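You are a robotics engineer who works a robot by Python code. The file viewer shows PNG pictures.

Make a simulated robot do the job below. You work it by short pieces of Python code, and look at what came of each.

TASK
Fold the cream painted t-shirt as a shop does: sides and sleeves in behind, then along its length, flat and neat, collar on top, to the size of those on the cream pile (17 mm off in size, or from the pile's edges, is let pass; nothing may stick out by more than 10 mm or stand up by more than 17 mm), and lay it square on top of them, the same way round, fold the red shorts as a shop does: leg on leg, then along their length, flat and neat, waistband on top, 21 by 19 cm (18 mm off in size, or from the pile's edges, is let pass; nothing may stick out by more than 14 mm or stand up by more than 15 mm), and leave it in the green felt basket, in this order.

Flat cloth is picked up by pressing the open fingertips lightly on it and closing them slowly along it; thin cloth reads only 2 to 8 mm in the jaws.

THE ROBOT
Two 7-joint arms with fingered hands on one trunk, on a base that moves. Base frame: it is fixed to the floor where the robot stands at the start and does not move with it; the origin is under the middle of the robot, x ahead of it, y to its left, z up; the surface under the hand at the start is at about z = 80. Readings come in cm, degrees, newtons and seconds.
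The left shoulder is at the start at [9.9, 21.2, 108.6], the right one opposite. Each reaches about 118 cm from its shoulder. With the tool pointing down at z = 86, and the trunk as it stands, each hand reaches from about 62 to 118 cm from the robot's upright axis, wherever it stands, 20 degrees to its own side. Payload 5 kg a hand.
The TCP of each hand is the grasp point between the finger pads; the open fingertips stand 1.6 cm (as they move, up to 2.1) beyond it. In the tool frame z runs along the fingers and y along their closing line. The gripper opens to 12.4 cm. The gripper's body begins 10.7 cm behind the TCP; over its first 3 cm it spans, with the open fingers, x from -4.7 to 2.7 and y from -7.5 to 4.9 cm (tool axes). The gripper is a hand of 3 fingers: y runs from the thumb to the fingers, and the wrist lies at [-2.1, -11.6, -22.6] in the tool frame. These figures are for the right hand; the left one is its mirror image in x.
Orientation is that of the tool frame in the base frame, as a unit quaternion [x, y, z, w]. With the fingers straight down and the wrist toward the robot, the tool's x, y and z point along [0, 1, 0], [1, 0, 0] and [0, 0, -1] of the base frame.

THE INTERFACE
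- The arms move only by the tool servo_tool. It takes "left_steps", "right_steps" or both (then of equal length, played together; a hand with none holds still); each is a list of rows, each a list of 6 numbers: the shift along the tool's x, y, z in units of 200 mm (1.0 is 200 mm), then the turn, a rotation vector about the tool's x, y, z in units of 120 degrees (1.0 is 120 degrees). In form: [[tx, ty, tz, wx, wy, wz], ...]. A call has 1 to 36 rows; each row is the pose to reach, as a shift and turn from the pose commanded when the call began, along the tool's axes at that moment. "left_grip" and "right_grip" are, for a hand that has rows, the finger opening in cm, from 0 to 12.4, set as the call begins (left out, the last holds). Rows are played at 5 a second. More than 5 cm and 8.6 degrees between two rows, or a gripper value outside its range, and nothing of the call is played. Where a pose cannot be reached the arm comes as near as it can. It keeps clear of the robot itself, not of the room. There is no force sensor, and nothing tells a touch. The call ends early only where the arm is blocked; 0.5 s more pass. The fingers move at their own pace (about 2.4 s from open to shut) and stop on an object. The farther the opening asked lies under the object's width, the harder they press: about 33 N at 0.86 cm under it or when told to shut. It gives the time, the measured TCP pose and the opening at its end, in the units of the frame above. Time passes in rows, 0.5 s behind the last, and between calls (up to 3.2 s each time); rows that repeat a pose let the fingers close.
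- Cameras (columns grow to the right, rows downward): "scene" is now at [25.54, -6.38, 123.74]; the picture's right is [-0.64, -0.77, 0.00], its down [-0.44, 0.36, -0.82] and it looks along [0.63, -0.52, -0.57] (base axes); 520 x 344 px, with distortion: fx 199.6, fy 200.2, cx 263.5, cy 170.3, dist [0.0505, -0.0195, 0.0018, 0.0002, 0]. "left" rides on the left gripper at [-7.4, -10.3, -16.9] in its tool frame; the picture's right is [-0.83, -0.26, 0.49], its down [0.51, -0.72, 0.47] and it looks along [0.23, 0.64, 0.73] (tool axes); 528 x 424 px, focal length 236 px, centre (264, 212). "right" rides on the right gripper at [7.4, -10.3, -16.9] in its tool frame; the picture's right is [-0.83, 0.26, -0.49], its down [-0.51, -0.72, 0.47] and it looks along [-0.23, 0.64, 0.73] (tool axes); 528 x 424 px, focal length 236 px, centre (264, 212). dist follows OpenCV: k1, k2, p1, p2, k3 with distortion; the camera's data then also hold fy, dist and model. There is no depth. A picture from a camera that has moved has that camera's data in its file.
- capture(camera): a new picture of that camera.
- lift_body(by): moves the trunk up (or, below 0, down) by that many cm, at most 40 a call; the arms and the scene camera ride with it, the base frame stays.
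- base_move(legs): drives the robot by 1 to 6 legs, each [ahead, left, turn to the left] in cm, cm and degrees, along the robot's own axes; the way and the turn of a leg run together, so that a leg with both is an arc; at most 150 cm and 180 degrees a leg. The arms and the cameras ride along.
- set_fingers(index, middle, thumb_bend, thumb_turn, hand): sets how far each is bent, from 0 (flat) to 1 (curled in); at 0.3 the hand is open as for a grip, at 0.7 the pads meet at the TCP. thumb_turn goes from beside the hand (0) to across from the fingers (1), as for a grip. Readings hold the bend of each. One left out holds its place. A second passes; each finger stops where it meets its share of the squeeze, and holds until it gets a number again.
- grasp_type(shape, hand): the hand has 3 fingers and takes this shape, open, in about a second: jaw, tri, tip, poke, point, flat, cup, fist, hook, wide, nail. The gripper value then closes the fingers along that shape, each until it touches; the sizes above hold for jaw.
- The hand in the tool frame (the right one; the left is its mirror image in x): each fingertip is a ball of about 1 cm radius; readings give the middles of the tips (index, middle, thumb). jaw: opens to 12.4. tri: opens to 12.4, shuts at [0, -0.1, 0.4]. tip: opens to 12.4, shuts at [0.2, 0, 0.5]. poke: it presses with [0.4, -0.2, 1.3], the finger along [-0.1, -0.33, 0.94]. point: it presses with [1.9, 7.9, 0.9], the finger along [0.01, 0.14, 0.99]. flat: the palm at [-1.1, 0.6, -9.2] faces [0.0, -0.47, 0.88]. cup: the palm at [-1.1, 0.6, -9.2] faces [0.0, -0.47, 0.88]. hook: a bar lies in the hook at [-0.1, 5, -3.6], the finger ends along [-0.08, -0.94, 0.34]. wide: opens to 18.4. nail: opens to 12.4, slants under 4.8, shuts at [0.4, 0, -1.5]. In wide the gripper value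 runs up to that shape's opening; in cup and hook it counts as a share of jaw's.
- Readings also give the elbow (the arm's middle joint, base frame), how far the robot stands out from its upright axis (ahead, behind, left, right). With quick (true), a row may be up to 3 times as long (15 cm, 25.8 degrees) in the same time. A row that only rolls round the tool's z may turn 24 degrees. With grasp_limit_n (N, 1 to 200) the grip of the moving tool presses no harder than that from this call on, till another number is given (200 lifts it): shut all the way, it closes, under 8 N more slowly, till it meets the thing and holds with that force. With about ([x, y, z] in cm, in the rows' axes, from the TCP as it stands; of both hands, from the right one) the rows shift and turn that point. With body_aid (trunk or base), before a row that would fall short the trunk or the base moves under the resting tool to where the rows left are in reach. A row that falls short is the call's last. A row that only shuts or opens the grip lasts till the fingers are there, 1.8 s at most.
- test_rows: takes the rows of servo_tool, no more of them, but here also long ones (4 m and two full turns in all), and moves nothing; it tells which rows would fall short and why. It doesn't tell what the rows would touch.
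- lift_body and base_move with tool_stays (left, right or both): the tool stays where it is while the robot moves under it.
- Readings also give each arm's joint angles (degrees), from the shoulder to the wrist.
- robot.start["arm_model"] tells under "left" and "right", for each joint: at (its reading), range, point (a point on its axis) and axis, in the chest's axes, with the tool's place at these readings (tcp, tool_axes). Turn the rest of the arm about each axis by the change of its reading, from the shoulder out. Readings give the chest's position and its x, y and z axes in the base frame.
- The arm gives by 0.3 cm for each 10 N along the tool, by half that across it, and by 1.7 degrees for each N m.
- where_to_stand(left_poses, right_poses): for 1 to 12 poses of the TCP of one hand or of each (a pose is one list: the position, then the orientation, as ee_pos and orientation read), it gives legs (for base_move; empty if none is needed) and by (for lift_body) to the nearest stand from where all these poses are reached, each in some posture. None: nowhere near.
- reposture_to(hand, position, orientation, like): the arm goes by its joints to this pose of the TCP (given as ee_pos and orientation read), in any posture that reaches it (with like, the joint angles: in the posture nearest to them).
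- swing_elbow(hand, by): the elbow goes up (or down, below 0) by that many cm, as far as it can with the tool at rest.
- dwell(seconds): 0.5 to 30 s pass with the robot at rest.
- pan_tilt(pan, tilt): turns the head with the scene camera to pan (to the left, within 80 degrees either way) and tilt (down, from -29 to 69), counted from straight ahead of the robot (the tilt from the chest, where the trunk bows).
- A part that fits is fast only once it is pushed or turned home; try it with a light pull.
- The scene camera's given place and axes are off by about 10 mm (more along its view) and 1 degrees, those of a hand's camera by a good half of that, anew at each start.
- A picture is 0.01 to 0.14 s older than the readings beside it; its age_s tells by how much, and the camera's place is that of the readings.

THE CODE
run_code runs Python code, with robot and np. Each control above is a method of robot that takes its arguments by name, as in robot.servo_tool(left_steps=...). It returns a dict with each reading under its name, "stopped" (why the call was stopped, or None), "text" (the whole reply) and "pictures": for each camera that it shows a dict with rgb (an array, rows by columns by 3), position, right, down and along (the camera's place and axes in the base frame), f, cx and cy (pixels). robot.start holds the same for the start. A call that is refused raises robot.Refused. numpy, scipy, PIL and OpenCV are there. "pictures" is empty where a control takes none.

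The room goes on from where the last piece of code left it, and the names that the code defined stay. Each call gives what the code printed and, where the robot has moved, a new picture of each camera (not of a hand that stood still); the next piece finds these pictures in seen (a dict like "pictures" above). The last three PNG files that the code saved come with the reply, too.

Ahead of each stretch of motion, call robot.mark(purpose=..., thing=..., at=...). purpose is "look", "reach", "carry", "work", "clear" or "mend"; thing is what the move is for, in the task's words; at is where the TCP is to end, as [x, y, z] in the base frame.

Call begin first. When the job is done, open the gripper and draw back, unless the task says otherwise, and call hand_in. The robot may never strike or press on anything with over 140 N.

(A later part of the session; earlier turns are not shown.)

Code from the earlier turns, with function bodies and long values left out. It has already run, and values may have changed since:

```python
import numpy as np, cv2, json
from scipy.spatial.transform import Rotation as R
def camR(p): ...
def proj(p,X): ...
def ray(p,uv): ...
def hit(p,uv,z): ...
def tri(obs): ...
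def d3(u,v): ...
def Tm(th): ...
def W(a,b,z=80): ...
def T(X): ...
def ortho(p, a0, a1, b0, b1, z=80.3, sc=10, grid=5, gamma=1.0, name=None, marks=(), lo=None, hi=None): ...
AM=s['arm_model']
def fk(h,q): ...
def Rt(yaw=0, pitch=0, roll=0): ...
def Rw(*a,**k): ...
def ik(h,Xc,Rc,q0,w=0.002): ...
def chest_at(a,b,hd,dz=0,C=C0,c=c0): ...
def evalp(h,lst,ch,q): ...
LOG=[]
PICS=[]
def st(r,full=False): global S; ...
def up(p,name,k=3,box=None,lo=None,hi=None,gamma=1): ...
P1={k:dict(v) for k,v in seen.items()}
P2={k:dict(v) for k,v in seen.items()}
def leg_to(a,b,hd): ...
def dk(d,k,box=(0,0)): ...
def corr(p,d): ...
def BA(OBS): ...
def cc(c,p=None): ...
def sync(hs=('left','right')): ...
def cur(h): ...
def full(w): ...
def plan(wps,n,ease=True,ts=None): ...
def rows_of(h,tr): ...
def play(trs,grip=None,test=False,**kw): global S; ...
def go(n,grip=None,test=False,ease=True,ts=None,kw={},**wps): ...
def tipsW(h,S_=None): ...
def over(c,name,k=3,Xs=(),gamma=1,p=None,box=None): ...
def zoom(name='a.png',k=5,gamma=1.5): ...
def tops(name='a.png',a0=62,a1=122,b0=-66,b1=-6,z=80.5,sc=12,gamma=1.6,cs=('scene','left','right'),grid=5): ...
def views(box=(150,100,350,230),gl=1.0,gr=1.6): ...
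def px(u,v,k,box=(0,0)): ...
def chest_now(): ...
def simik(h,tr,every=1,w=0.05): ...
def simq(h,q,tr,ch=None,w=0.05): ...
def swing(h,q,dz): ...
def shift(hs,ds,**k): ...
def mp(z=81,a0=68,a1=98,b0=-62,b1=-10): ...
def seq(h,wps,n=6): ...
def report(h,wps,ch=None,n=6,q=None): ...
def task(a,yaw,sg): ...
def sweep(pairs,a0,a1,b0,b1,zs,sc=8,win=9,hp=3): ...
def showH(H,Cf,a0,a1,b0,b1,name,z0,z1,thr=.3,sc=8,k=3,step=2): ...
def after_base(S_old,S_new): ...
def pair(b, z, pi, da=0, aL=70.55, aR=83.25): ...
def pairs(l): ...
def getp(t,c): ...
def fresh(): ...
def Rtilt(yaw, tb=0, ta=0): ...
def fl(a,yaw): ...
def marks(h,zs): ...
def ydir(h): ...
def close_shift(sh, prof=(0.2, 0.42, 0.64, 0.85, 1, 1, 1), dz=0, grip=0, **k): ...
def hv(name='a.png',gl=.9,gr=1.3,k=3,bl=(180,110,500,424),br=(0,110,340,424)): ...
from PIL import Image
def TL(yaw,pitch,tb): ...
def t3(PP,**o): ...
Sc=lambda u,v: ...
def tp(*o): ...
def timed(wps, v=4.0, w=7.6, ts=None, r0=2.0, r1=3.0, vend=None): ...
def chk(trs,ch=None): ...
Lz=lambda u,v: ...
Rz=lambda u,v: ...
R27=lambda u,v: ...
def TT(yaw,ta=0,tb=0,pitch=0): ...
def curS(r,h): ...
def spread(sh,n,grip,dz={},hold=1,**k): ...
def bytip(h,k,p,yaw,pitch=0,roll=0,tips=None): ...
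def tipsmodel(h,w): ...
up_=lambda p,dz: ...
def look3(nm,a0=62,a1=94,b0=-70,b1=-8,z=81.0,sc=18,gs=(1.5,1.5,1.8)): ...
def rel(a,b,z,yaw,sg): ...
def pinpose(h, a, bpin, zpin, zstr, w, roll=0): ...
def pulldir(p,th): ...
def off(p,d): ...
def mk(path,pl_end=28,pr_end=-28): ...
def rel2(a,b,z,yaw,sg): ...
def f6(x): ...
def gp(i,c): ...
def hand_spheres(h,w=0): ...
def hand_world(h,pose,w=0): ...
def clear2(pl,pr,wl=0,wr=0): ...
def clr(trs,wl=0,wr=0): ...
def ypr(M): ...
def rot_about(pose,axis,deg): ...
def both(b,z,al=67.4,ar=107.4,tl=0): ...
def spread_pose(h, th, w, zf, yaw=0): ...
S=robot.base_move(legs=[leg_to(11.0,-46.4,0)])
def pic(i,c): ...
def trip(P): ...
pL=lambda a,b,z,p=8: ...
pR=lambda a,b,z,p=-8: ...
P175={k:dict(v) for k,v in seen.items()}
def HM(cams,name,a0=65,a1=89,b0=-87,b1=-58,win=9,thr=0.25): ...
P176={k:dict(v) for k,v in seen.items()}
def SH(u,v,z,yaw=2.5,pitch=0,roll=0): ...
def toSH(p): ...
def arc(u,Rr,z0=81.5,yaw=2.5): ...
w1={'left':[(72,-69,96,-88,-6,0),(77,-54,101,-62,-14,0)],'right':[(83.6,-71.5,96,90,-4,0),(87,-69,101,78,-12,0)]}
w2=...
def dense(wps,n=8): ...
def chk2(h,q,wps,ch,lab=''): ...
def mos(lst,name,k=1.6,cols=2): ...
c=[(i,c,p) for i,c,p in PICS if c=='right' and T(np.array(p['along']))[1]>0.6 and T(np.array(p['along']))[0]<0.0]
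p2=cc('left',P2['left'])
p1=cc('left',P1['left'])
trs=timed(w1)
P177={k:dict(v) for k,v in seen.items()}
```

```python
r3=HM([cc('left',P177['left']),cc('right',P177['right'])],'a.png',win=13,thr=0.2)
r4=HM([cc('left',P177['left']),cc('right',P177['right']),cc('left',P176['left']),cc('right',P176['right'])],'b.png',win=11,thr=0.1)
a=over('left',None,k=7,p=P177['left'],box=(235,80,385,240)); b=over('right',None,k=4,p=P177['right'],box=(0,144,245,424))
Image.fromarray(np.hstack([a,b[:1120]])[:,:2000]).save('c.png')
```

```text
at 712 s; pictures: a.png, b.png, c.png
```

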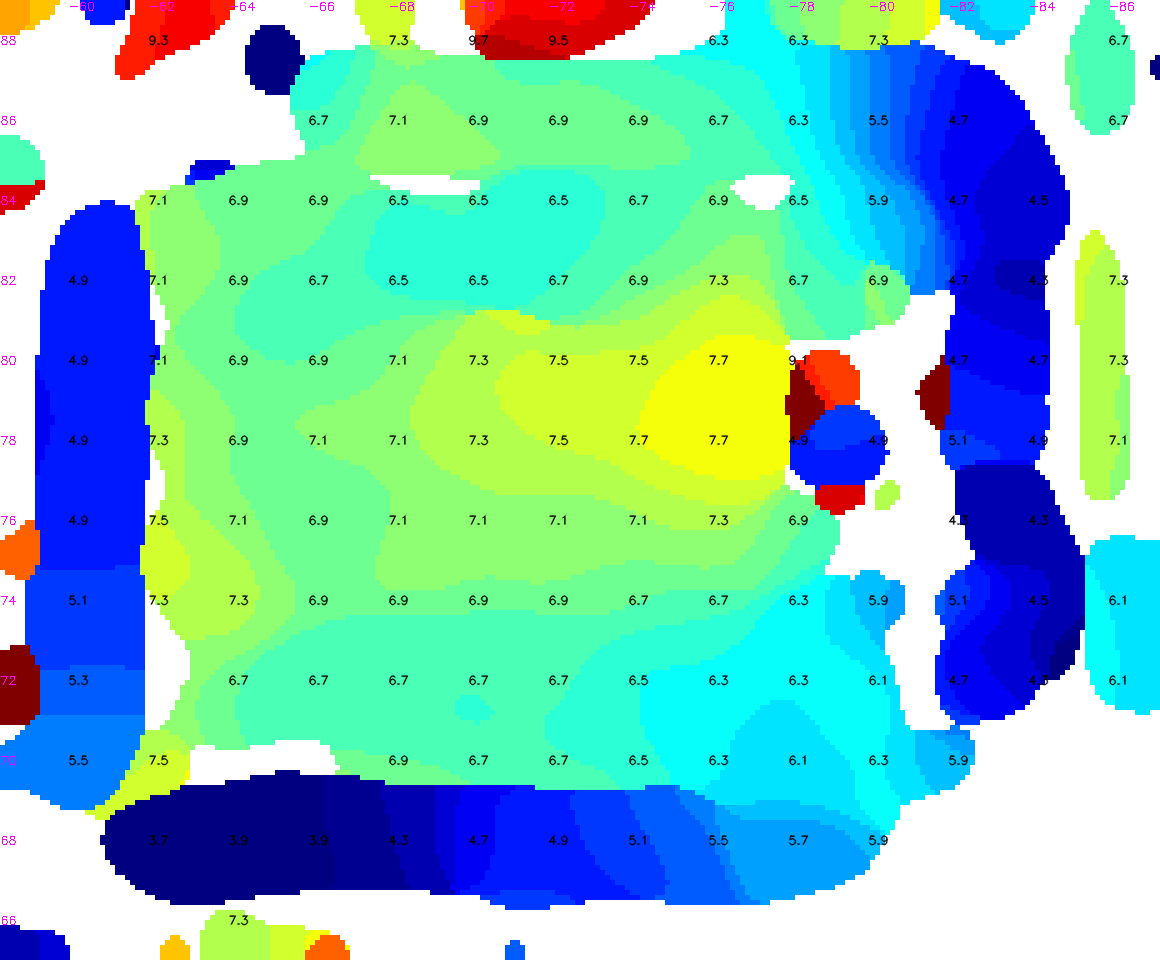

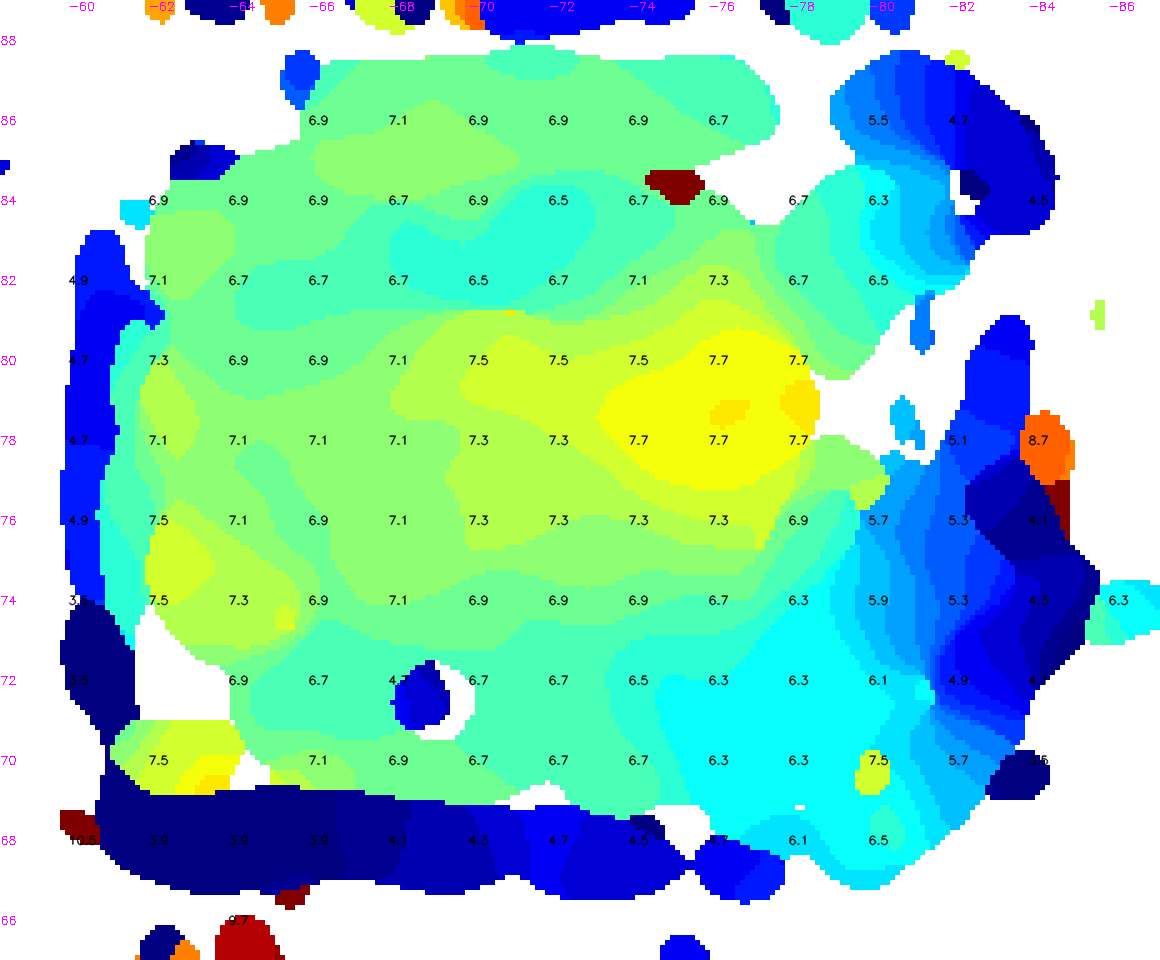

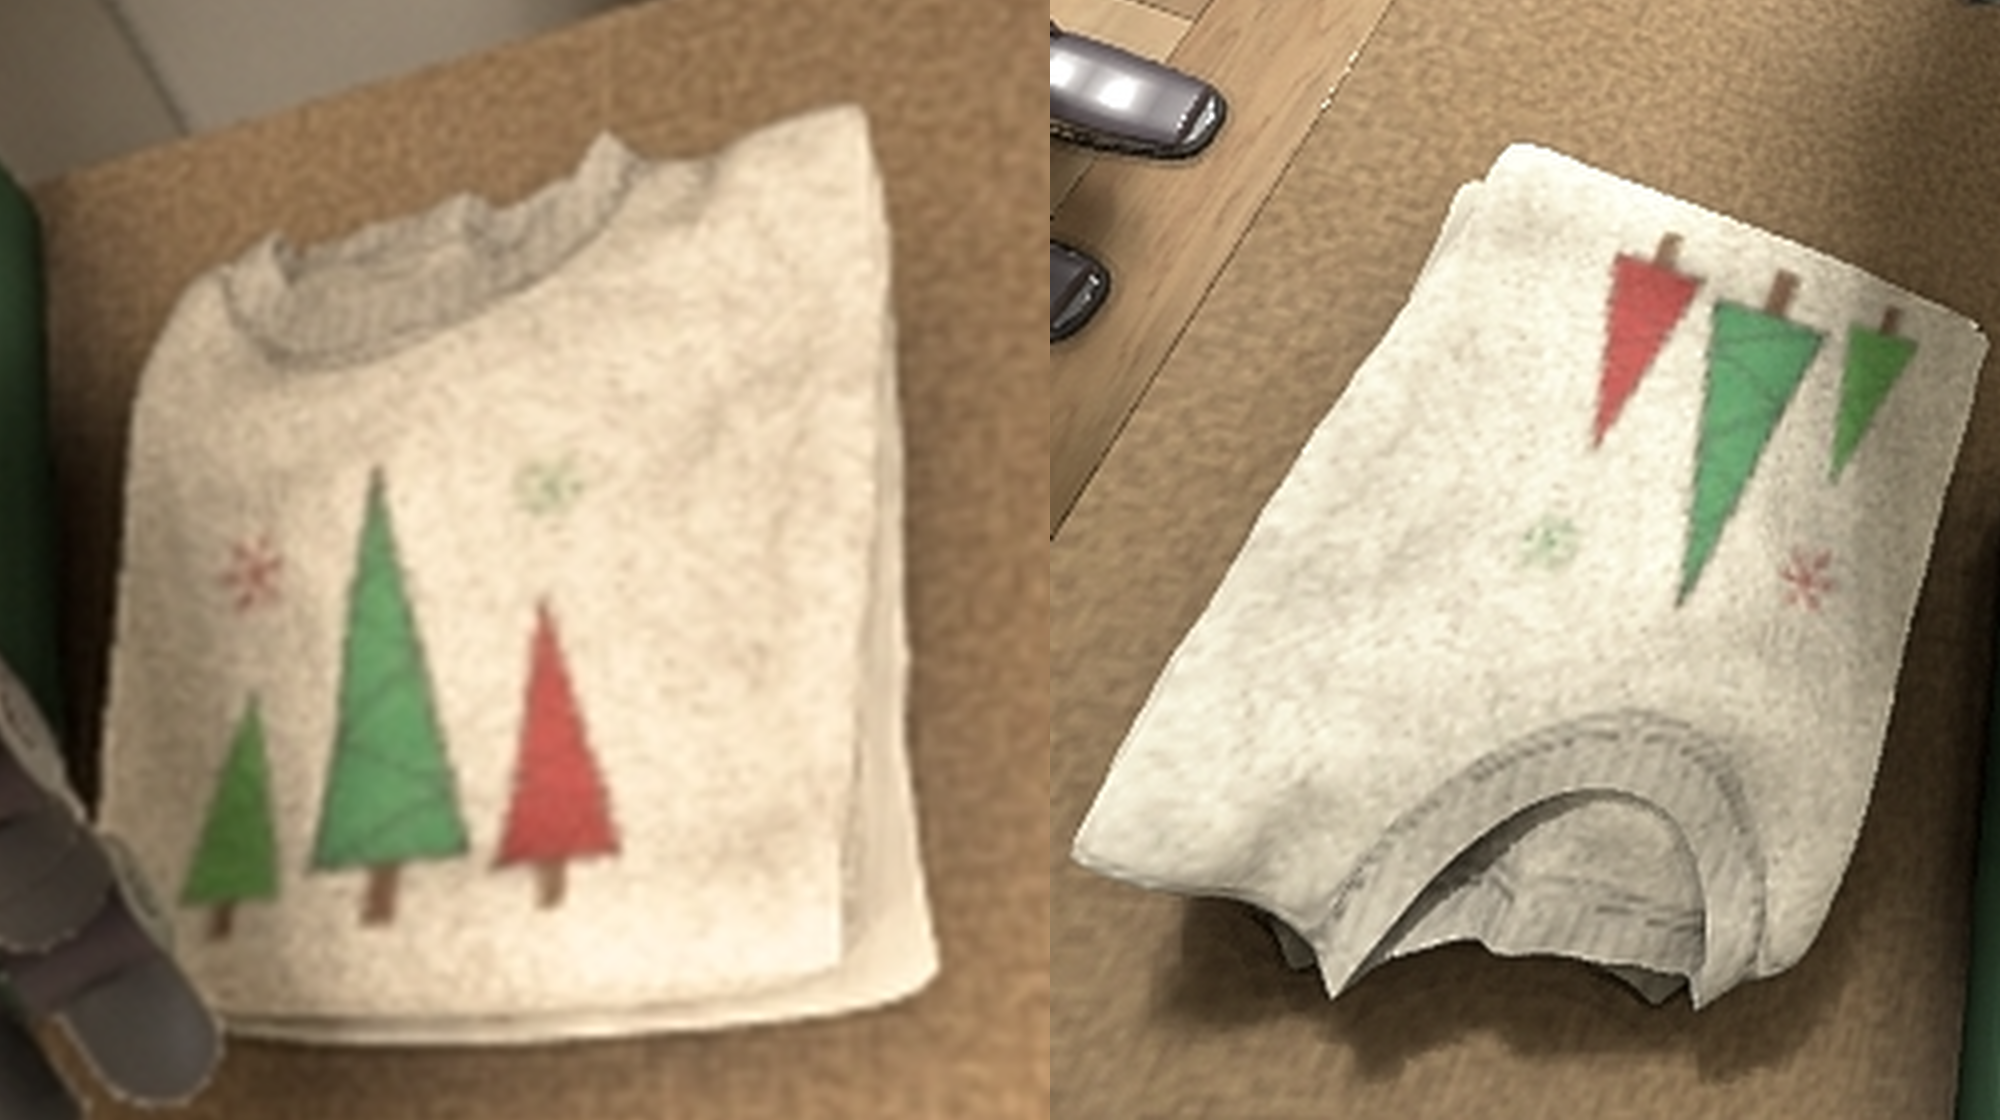

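```python
trs=timed(w2); chk(trs); clr(trs,4.2,6.5); r=play(trs,test=True)
assert 'every row is in reach' in r['text']
robot.mark(purpose='reach',thing='red shorts',at=[float(x) for x in W(*SH(2.3,12.6,81.4)[:3])])
play(trs); fresh(); P178={k:dict(v) for k,v in seen.items()}
over('right','a.png',k=3,gamma=.8,p=P178['right'])
```

```text
left 13 rows; maxstep 6.0 |q6|min 70.0 err 0.1 marg 41.0 end [ 97.  37. -81.  91.  46. -70.  60.] elb [ 56.   1. 118.]
right 13 rows; maxstep 8.0 |q6|min 65.0 err 0.1 marg 34.0 end [ 94.  29. -70.  72.  48. -65.  41.] elb [ 59. -88. 115.]
hand clearance 4.6
every row is in reach
left fingertips at the last pose, as now bent (base frame): [[79.0, -71.4, 94.4], [79.9, -69.2, 94.5], [73.4, -68.4, 94.5]]
right fingertips at the last pose, as now bent (base frame): [[77.1, -98.1, 94.6], [76.4, -100.3, 94.6], [70.6, -96.5, 94.7]]
t 715.4 stopped None wall 4s ["left joints allow a turn about the tool's z of", "right joints allow a turn about the tool's z of"]
  left [ 97.89 -33.22  94.93] err [ 0.14  0.03 -0.07] rot [-0.3 -0.   0.3] w 4.3 tipz [94.45 94.58 94.59] tips [[-0.78, 3.13, 0.49], [1.59, 3.09, 0.36], [0.07, -3.16, 0.33]] elb [ 56.   1. 119.] q [ 97.  37. -81.  91.  46. -69.  61.]
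  right [107.04 -60.25  95.09] err [ 0.12 -0.17  0.09] rot [ 0.3  0.  -0.2] w 4.36 tipz [94.61 94.61 94.74] tips [[0.82, 3.07, 0.47], [-1.58, 3.11, 0.47], [0.07, -3.16, 0.36]] elb [ 59. -88. 116.] q [ 94.  29. -70.  71.  48. -65.  40.]
at 715 s; pictures: scene, right, left, a.png
```

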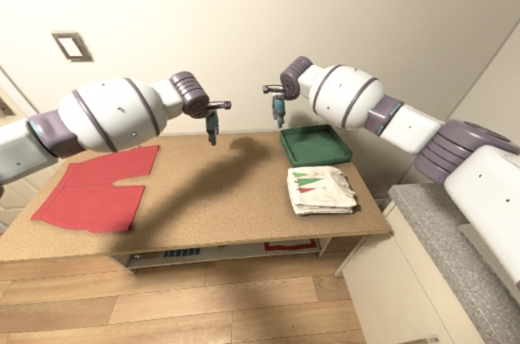

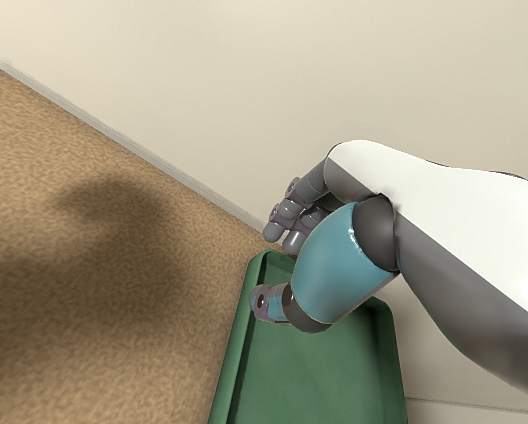

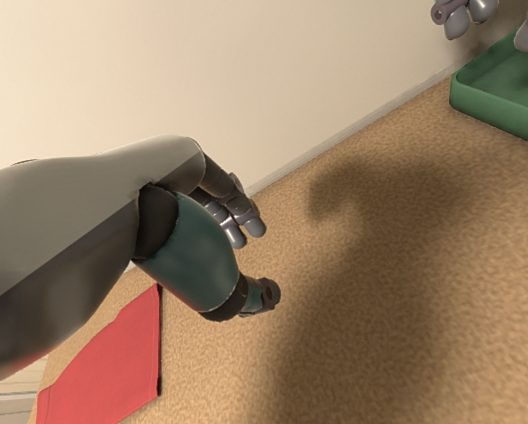

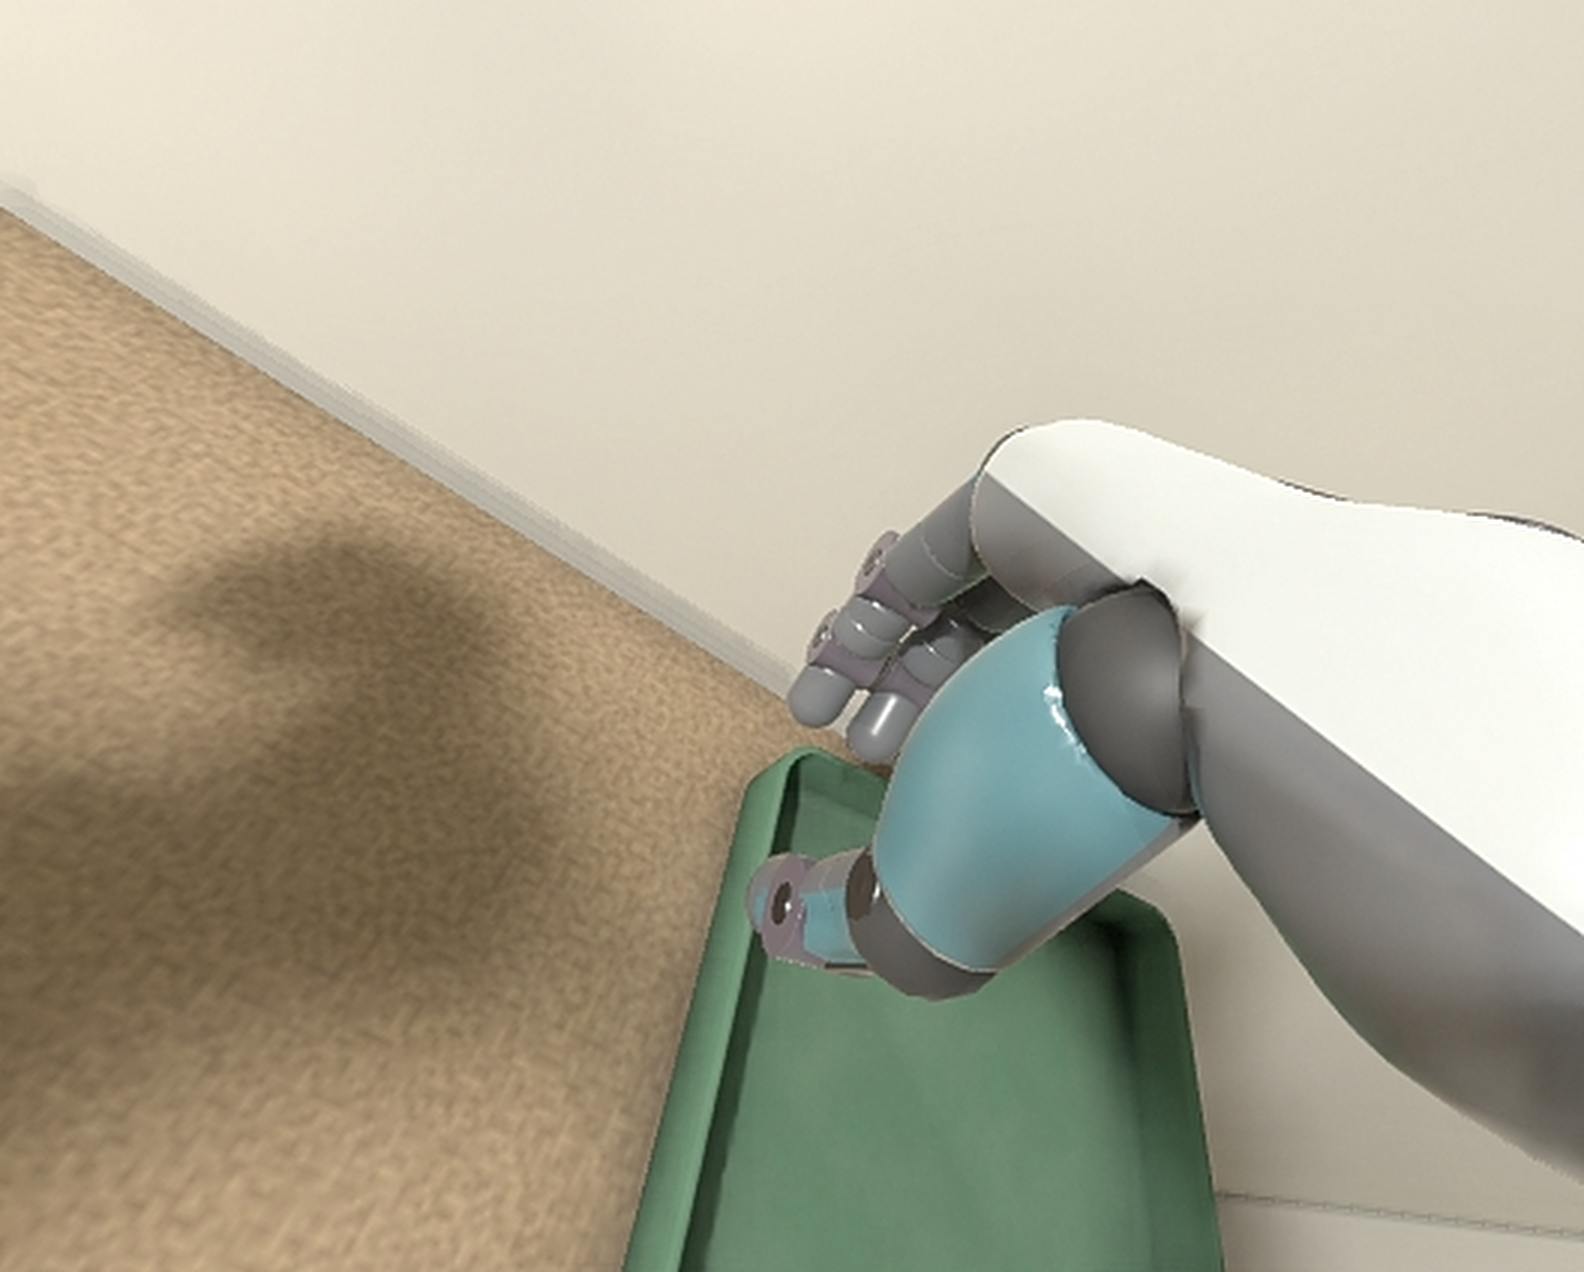

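```python
def orth_list(lst,a0,a1,b0,b1,z,sc,name,cols=3,g=0.7,grid=2):
    ims=[ortho(cc(c,Pn[c]),a0,a1,b0,b1,z=z,sc=sc,grid=grid,gamma=g) for Pn,c in lst]
    while len(ims)%cols: ims.append(ims[0]*0)
    Image.fromarray(np.vstack([np.hstack(ims[i:i+cols]) for i in range(0,len(ims),cols)])).save(name)
orth_list([(P178,'right'),(P177,'right'),(P175,'right'),(P178,'scene'),(P177,'left'),(P178,'left')],86,122,-94,-56,85.2,17,'a.png')
```

```text
at 715 s; pictures: a.png
```

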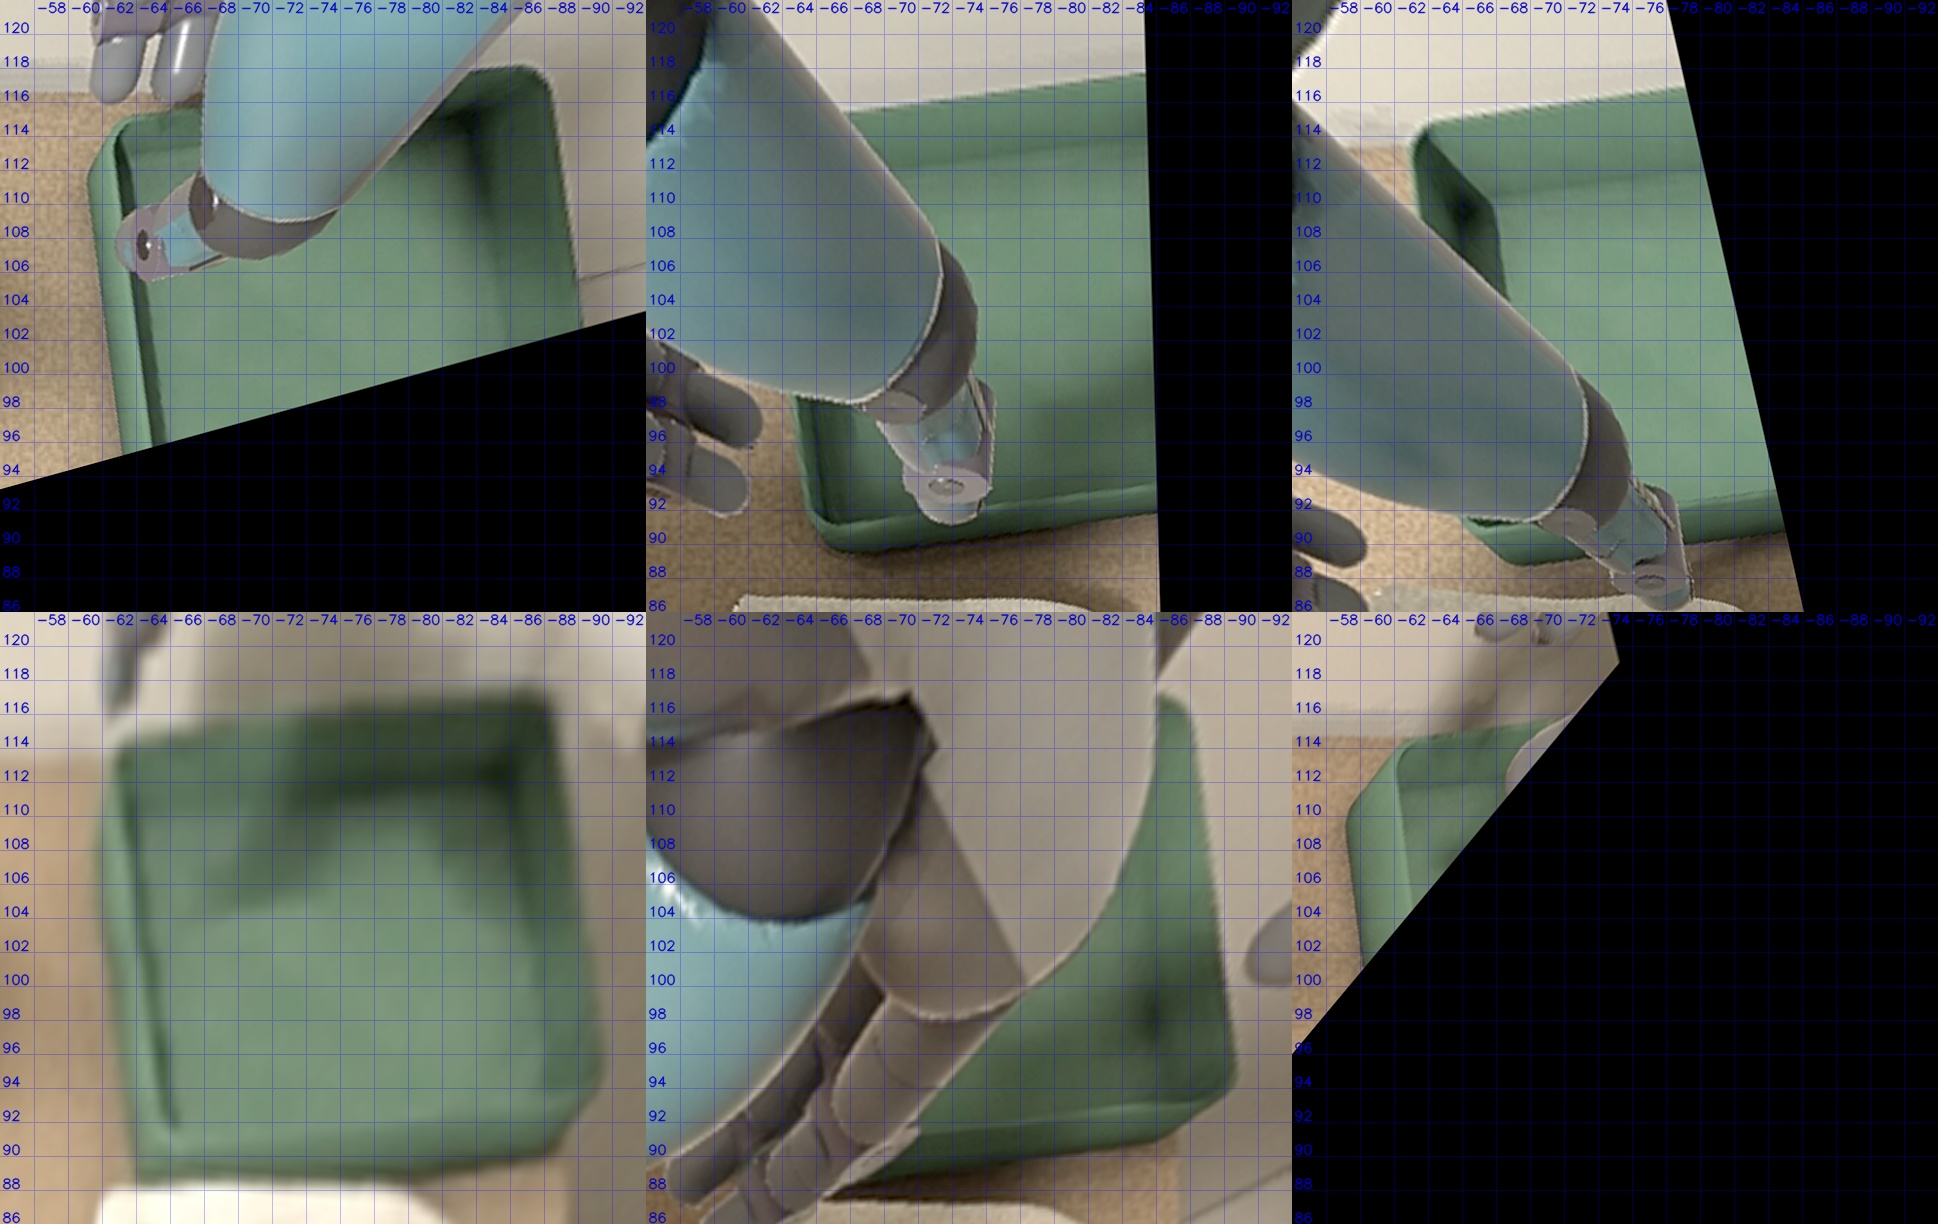

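```python
C0,c0=chest_now(); b0=T(list(S['robot x, y, heading'][:2])+[0]); print(b0,c0,S['stands out'])
qL=[89,13,-85,93,76,-55,-14]; qR=[79,51,-62,86,102,-71,-66]
def wrist(h,p):
    s=1 if h=='right' else -1
    return (np.array(p[:3])+Rt(*p[3:])@np.array([-2.1*s,-11.6,-22.6])).round(1)
for ba,bb in ((11.2,-46.4),(18,-48),(24,-48)):
    ch=(C0,c0+np.array([ba-b0[0],bb-b0[1],0]))
    chk2('left',qL,[(71+ba-11,-71,90,-90,0,0),(90,-50,104,-85,-15,0),(98,-66,90,-85,-30,0),(100,-83.5,83.3,-85,-28,0)],ch,(ba,bb))
    chk2('right',qR,[(83+ba-11,-71,90,90,0,0),(102,-50,104,88,15,0),(110.4,-64.5,90,88,30,0),(112.4,-82,83.3,88,28,0)],ch,(ba,bb))
print(wrist('right',(112.4,-82,83.3,88,28,0)),wrist('left',(100,-83.5,83.3,-85,-28,0)))
# wall position from the light switch
print('switch',tp((P178,'scene',(52,32)),(P1,'left',(513/1.6,(795-678)/1.6))))
```

```text
[ 11.43423433 -46.40983824   0.        ] [ 15.66870459 -46.36786599 129.18      ] [103.3, 26.0, 56.1, 50.8]
(11.2, -46.4) left maxstep 12.0 |q6|min 57.0 err 10.1 marg 0.0 end [ 99. -23. -90.  21.  85. -60. -42.] elb [ 59. -47. 118.] elbzmin 112.0
(11.2, -46.4) right maxstep 11.0 |q6|min 73.0 err 11.2 marg 7.0 end [  92.   23.  -48.    9.  115.  -82. -111.] elb [ 60. -83. 115.] elbzmin 113.0
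(18, -48) left maxstep 9.0 |q6|min 57.0 err 5.5 marg 0.0 end [ 98. -23. -90.  24.  84. -66. -38.] elb [ 65. -49. 118.] elbzmin 112.0
(18, -48) right maxstep 9.0 |q6|min 72.0 err 6.2 marg 7.0 end [  91.   23.  -49.    9.  116.  -88. -111.] elb [ 67. -85. 114.] elbzmin 111.0
(24, -48) left maxstep 8.0 |q6|min 57.0 err 2.4 marg 0.0 end [ 97. -23. -90.  29.  82. -70. -33.] elb [ 71. -49. 117.] elbzmin 112.0
(24, -48) right maxstep 7.0 |q6|min 68.0 err 2.3 marg 8.0 end [  90.   24.  -49.   10.  118.  -94. -112.] elb [ 72. -86. 113.] elbzmin 107.0
[ 113.8 -102.9   97.8] [102.1 -83.7 108.7]
switch ([121.51, 18.27, 123.53], [[-0.3, 1.4], [0.5, -3.0]])
at 715 s; pictures: none, as the robot has not moved
```

```python
so=np.array([l['stands out'] for l in LOG if 'stands out' in l]); print(so.min(0), robot.start.get('stands out'))
pr=cc('right',P177['right'])
for uv in ((44,173),(14,216)): print(T(hit(pr,uv,4)).round(1))
pl=cc('left',P177['left']); print(T(hit(pl,(513,283),4)).round(1))
def pose7(p): return [float(x) for x in W(*p[:3])]+[float(x) for x in R.from_matrix(Rw(*p[3:])).as_quat()]
r=robot.where_to_stand(left_poses=[pose7(p) for p in [(98,-66,92,-85,-30,0),(100,-83.5,83.3,-85,-28,0),(100.5,-86,92,-85,-10,0)]],right_poses=[pose7(p) for p in [(110.4,-64.5,92,88,30,0),(112.4,-82,83.3,88,28,0),(112.6,-85,92,88,10,0)]])
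print({k:v for k,v in r.items() if k!='pictures'})
print([ (round(l['chest position'][2]),np.round(np.degrees(np.arcsin(-l['chest axes'][0][2])),1),np.round(np.linalg.norm(np.array(l['chest position'][:2])-np.array(l['robot x, y, heading'][:2])),1)) for l in [robot.start]+LOG[:12:2]])
print(AM['left'].keys() if 'left' in AM else AM.keys())
print([j['range'] for j in AM['left']['joints']] if 'joints' in AM['left'] else '')
```

```text
[66.6 26.  27.9 27.8] [94.4, 29.7, 29.4, 74.3]
[ 24.5 -35.6   4. ]
[ 24.3 -55.3   4. ]
[ 23.8 -56.2   4. ]
{'stopped': None, 'text': 'legs: [[37.5, -7.5, 0.0]]\nby: 0.0', 'legs': [[37.5, -7.5, 0.0]], 'by': 0.0}
[(110, np.float64(36.2), np.float64(8.3)), (110, np.float64(36.2), np.float64(8.3)), (129, np.float64(22.9), np.float64(4.3)), (129, np.float64(22.9), np.float64(4.2)), (129, np.float64(22.9), np.float64(4.0)), (129, np.float64(22.9), np.float64(4.0)), (129, np.float64(22.9), np.float64(4.0))]
dict_keys(['at', 'range', 'point', 'axis', 'slides', 'tcp', 'tool_axes'])
at 715 s; pictures: scene
```

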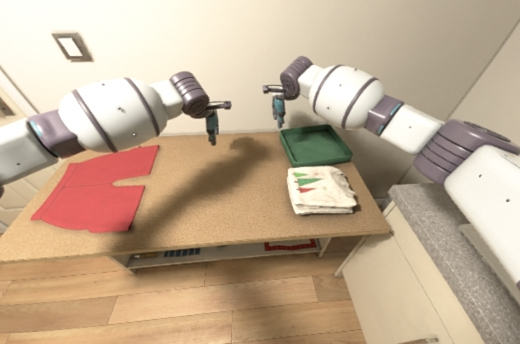

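```python
for ba,bb in ((28,-56),(32,-56),(35,-56),(32,-60)):
    ch=(C0,c0+np.array([ba-b0[0],bb-b0[1],0]))
    chk2('left',qL,[(71+ba-11,-71+bb+46,90,-90,0,0),(97,-52,104,-85,-15,0),(98,-66,90,-85,-30,0),(100,-83.5,83.3,-85,-28,0),(100.5,-86,92,-85,-10,0)],ch,(ba,bb))
    chk2('right',qR,[(83+ba-11,-71+bb+46,90,90,0,0),(109.4,-50.5,104,88,15,0),(110.4,-64.5,90,88,30,0),(112.4,-82,83.3,88,28,0),(112.6,-85,92,88,10,0)],ch,(ba,bb))
print(AM['left']['range'],AM['right']['range'])
```

```text
(28, -56) left maxstep 6.0 |q6|min 57.0 err 0.1 marg 12.0 end [ 98.  -2. -82.  64.  83. -66. -22.] elb [ 80. -40. 117.] elbzmin 112.0
(28, -56) right maxstep 5.0 |q6|min 65.0 err 0.1 marg 30.0 end [ 85.  38. -53.  55. 108. -83. -81.] elb [  70. -104.  112.] elbzmin 104.0
(32, -56) left maxstep 6.0 |q6|min 57.0 err 0.1 marg 16.0 end [ 97.   1. -83.  73.  80. -66. -16.] elb [ 84. -38. 116.] elbzmin 112.0
(32, -56) right maxstep 6.0 |q6|min 63.0 err 0.1 marg 34.0 end [ 81.  43. -52.  66. 109. -81. -76.] elb [  71. -108.  111.] elbzmin 103.0
(35, -56) left maxstep 6.0 |q6|min 57.0 err 0.0 marg 17.0 end [ 97.   2. -84.  78.  78. -66. -11.] elb [ 87. -37. 115.] elbzmin 112.0
(35, -56) right maxstep 6.0 |q6|min 61.0 err 0.1 marg 36.0 end [ 78.  47. -51.  73. 109. -79. -74.] elb [  71. -110.  111.] elbzmin 103.0
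(32, -60) left maxstep 7.0 |q6|min 57.0 err 0.0 marg 21.0 end [ 97.   5. -82.  78.  80. -66. -16.] elb [ 84. -38. 115.] elbzmin 112.0
(32, -60) right maxstep 7.0 |q6|min 61.0 err 0.1 marg 36.0 end [ 81.  42. -52.  68. 107. -79. -73.] elb [  71. -111.  110.] elbzmin 103.0
[[-66.0, 170.0], [-23.0, 147.0], [-147.0, 147.0], [2.0, 144.0], [-164.0, 164.0], [-115.0, 115.0], [-172.0, 172.0]] [[-66.0, 170.0], [-23.0, 147.0], [-147.0, 147.0], [2.0, 144.0], [-164.0, 164.0], [-115.0, 115.0], [-172.0, 172.0]]
at 715 s; pictures: none, as the robot has not moved
```

```python
robot.mark(purpose='reach',thing='red shorts',at=[float(x) for x in W(*SH(2.3,12.6,81.4)[:3])])
lg=leg_to(10.5,12.5,0); print(lg)
So=S; S=robot.base_move(legs=[lg]); print(S['stopped']); after_base(So,S); print(cur('left').round(1),cur('right').round(1))
fresh(); P179={k:dict(v) for k,v in seen.items()}
orth_list([(P179,'scene'),(P179,'left'),(P179,'right')],64,118,-10,34,80.8,15,'a.png',g=1.0)
```

```text
[-0.8314163186685072, 58.91140896775873, -0.1999999999999993]
None
base [10.7 12.6  0. ] -0.2
[97.2 25.4 94.9  1.7  0.1 -0.1] [106.2  -1.4  95.1   2.3  -0.3   0. ]
at 721 s; pictures: scene, right, left, a.png
```

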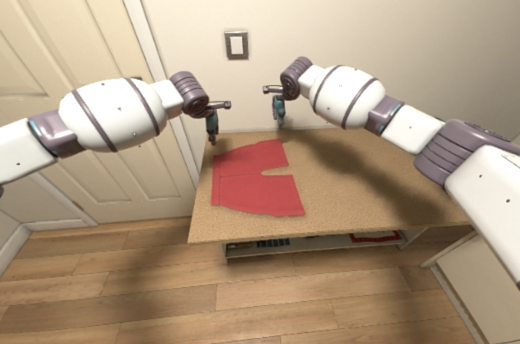

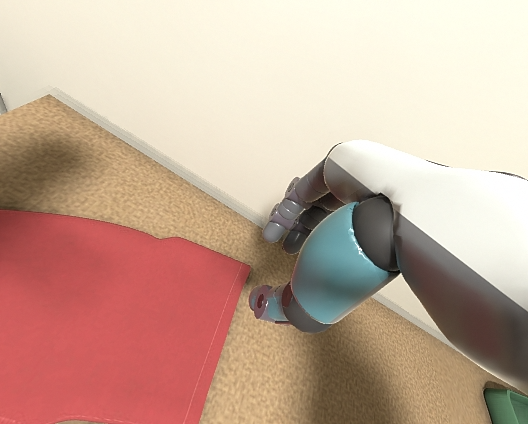

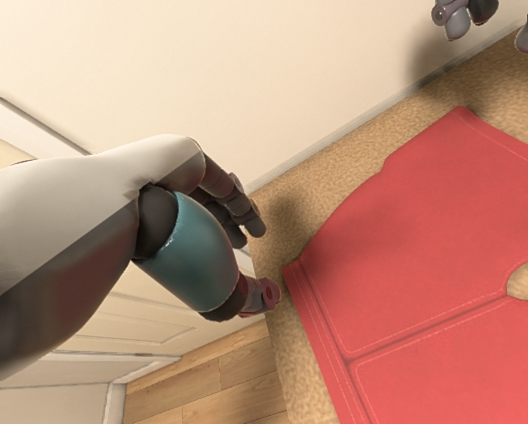

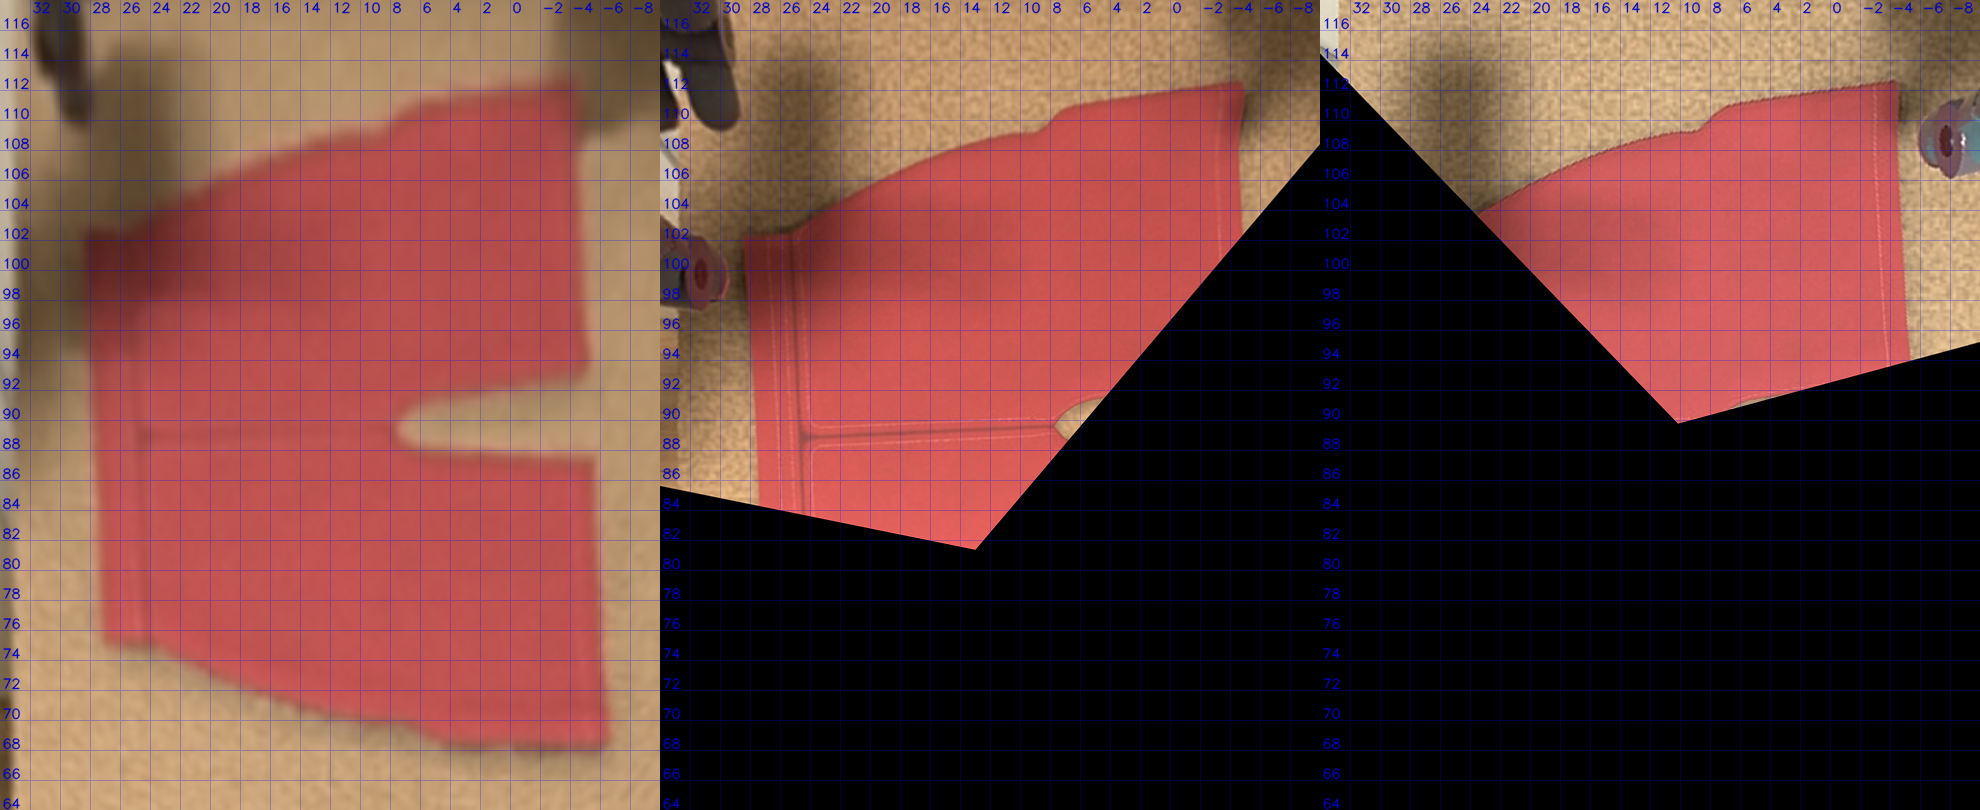

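```python
trs=timed({'left':[SH(2.3,12.2,85.5),SH(2.3,12.35,81.4)],'right':[SH(29.4,20.3,85.5),SH(29.4,20.5,81.4)]},v=2.5,vend=0.4)
chk(trs); r=play(trs,test=True); assert 'every row is in reach' in r['text']
play(trs,grip=3.4); fresh(); P180={k:dict(v) for k,v in seen.items()}
def zoom2(Pn,name='a.png',k=4,boxL=(150,130,400,380),boxR=(130,130,380,380),g=0.9):
    a=over('left',None,k=k,gamma=g,p=Pn['left'],box=boxL); b=over('right',None,k=k,gamma=g,p=Pn['right'],box=boxR)
    Image.fromarray(np.hstack([a,b])).save(name)
zoom2(P180)
for h in ('left','right'): print(h,[toSH(T(t)).tolist() for t in tipsW(h)])
```

```text
left 12 rows; maxstep 3.0 |q6|min 58.0 err 0.0 marg 46.0 end [ 90.  31. -84.  76.  41. -58.  60.] elb [ 57.  56. 113.]
right 12 rows; maxstep 4.0 |q6|min 50.0 err 0.0 marg 43.0 end [ 89.  20. -72.  51.  47. -50.  35.] elb [ 59. -22. 111.]
every row is in reach
left fingertips at the last pose, as now bent (base frame): [[105.6, -18.5, 80.9], [106.4, -16.2, 81.0], [100.0, -15.5, 81.0]]
right fingertips at the last pose, as now bent (base frame): [[104.0, -45.4, 80.9], [103.1, -47.6, 80.9], [97.8, -43.9, 81.1]]
t 723.8 stopped None wall 13s ["left joints allow a turn about the tool's z of", "right joints allow a turn about the tool's z of"]
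  left [101.06  25.68  81.79] err [-0.03 -0.11  0.39] rot [ 0.1 -0.1  0. ] w 3.28 tipz [81.34 81.32 81.4 ] tips [[-0.98, 2.63, 0.45], [1.53, 2.75, 0.46], [0.01, -2.67, 0.39]] elb [ 56.  56. 112.] q [ 90.  32. -83.  76.  41. -58.  59.]
  right [110.37  -0.98  81.7 ] err [-0.04 -0.05  0.3 ] rot [0.2 0.1 0. ] w 3.16 tipz [81.24 81.22 81.35] tips [[0.86, 2.51, 0.45], [-1.66, 2.68, 0.47], [-0.02, -2.68, 0.36]] elb [ 59. -22. 110.] q [ 89.  20. -72.  52.  47. -51.  35.]
left [[3.39, 14.95, 81.34], [0.88, 15.07, 81.32], [2.4, 9.65, 81.4]]
right [[28.59, 22.97, 81.24], [31.11, 23.14, 81.22], [29.47, 17.78, 81.35]]
at 724 s; pictures: scene, right, left, a.png
```

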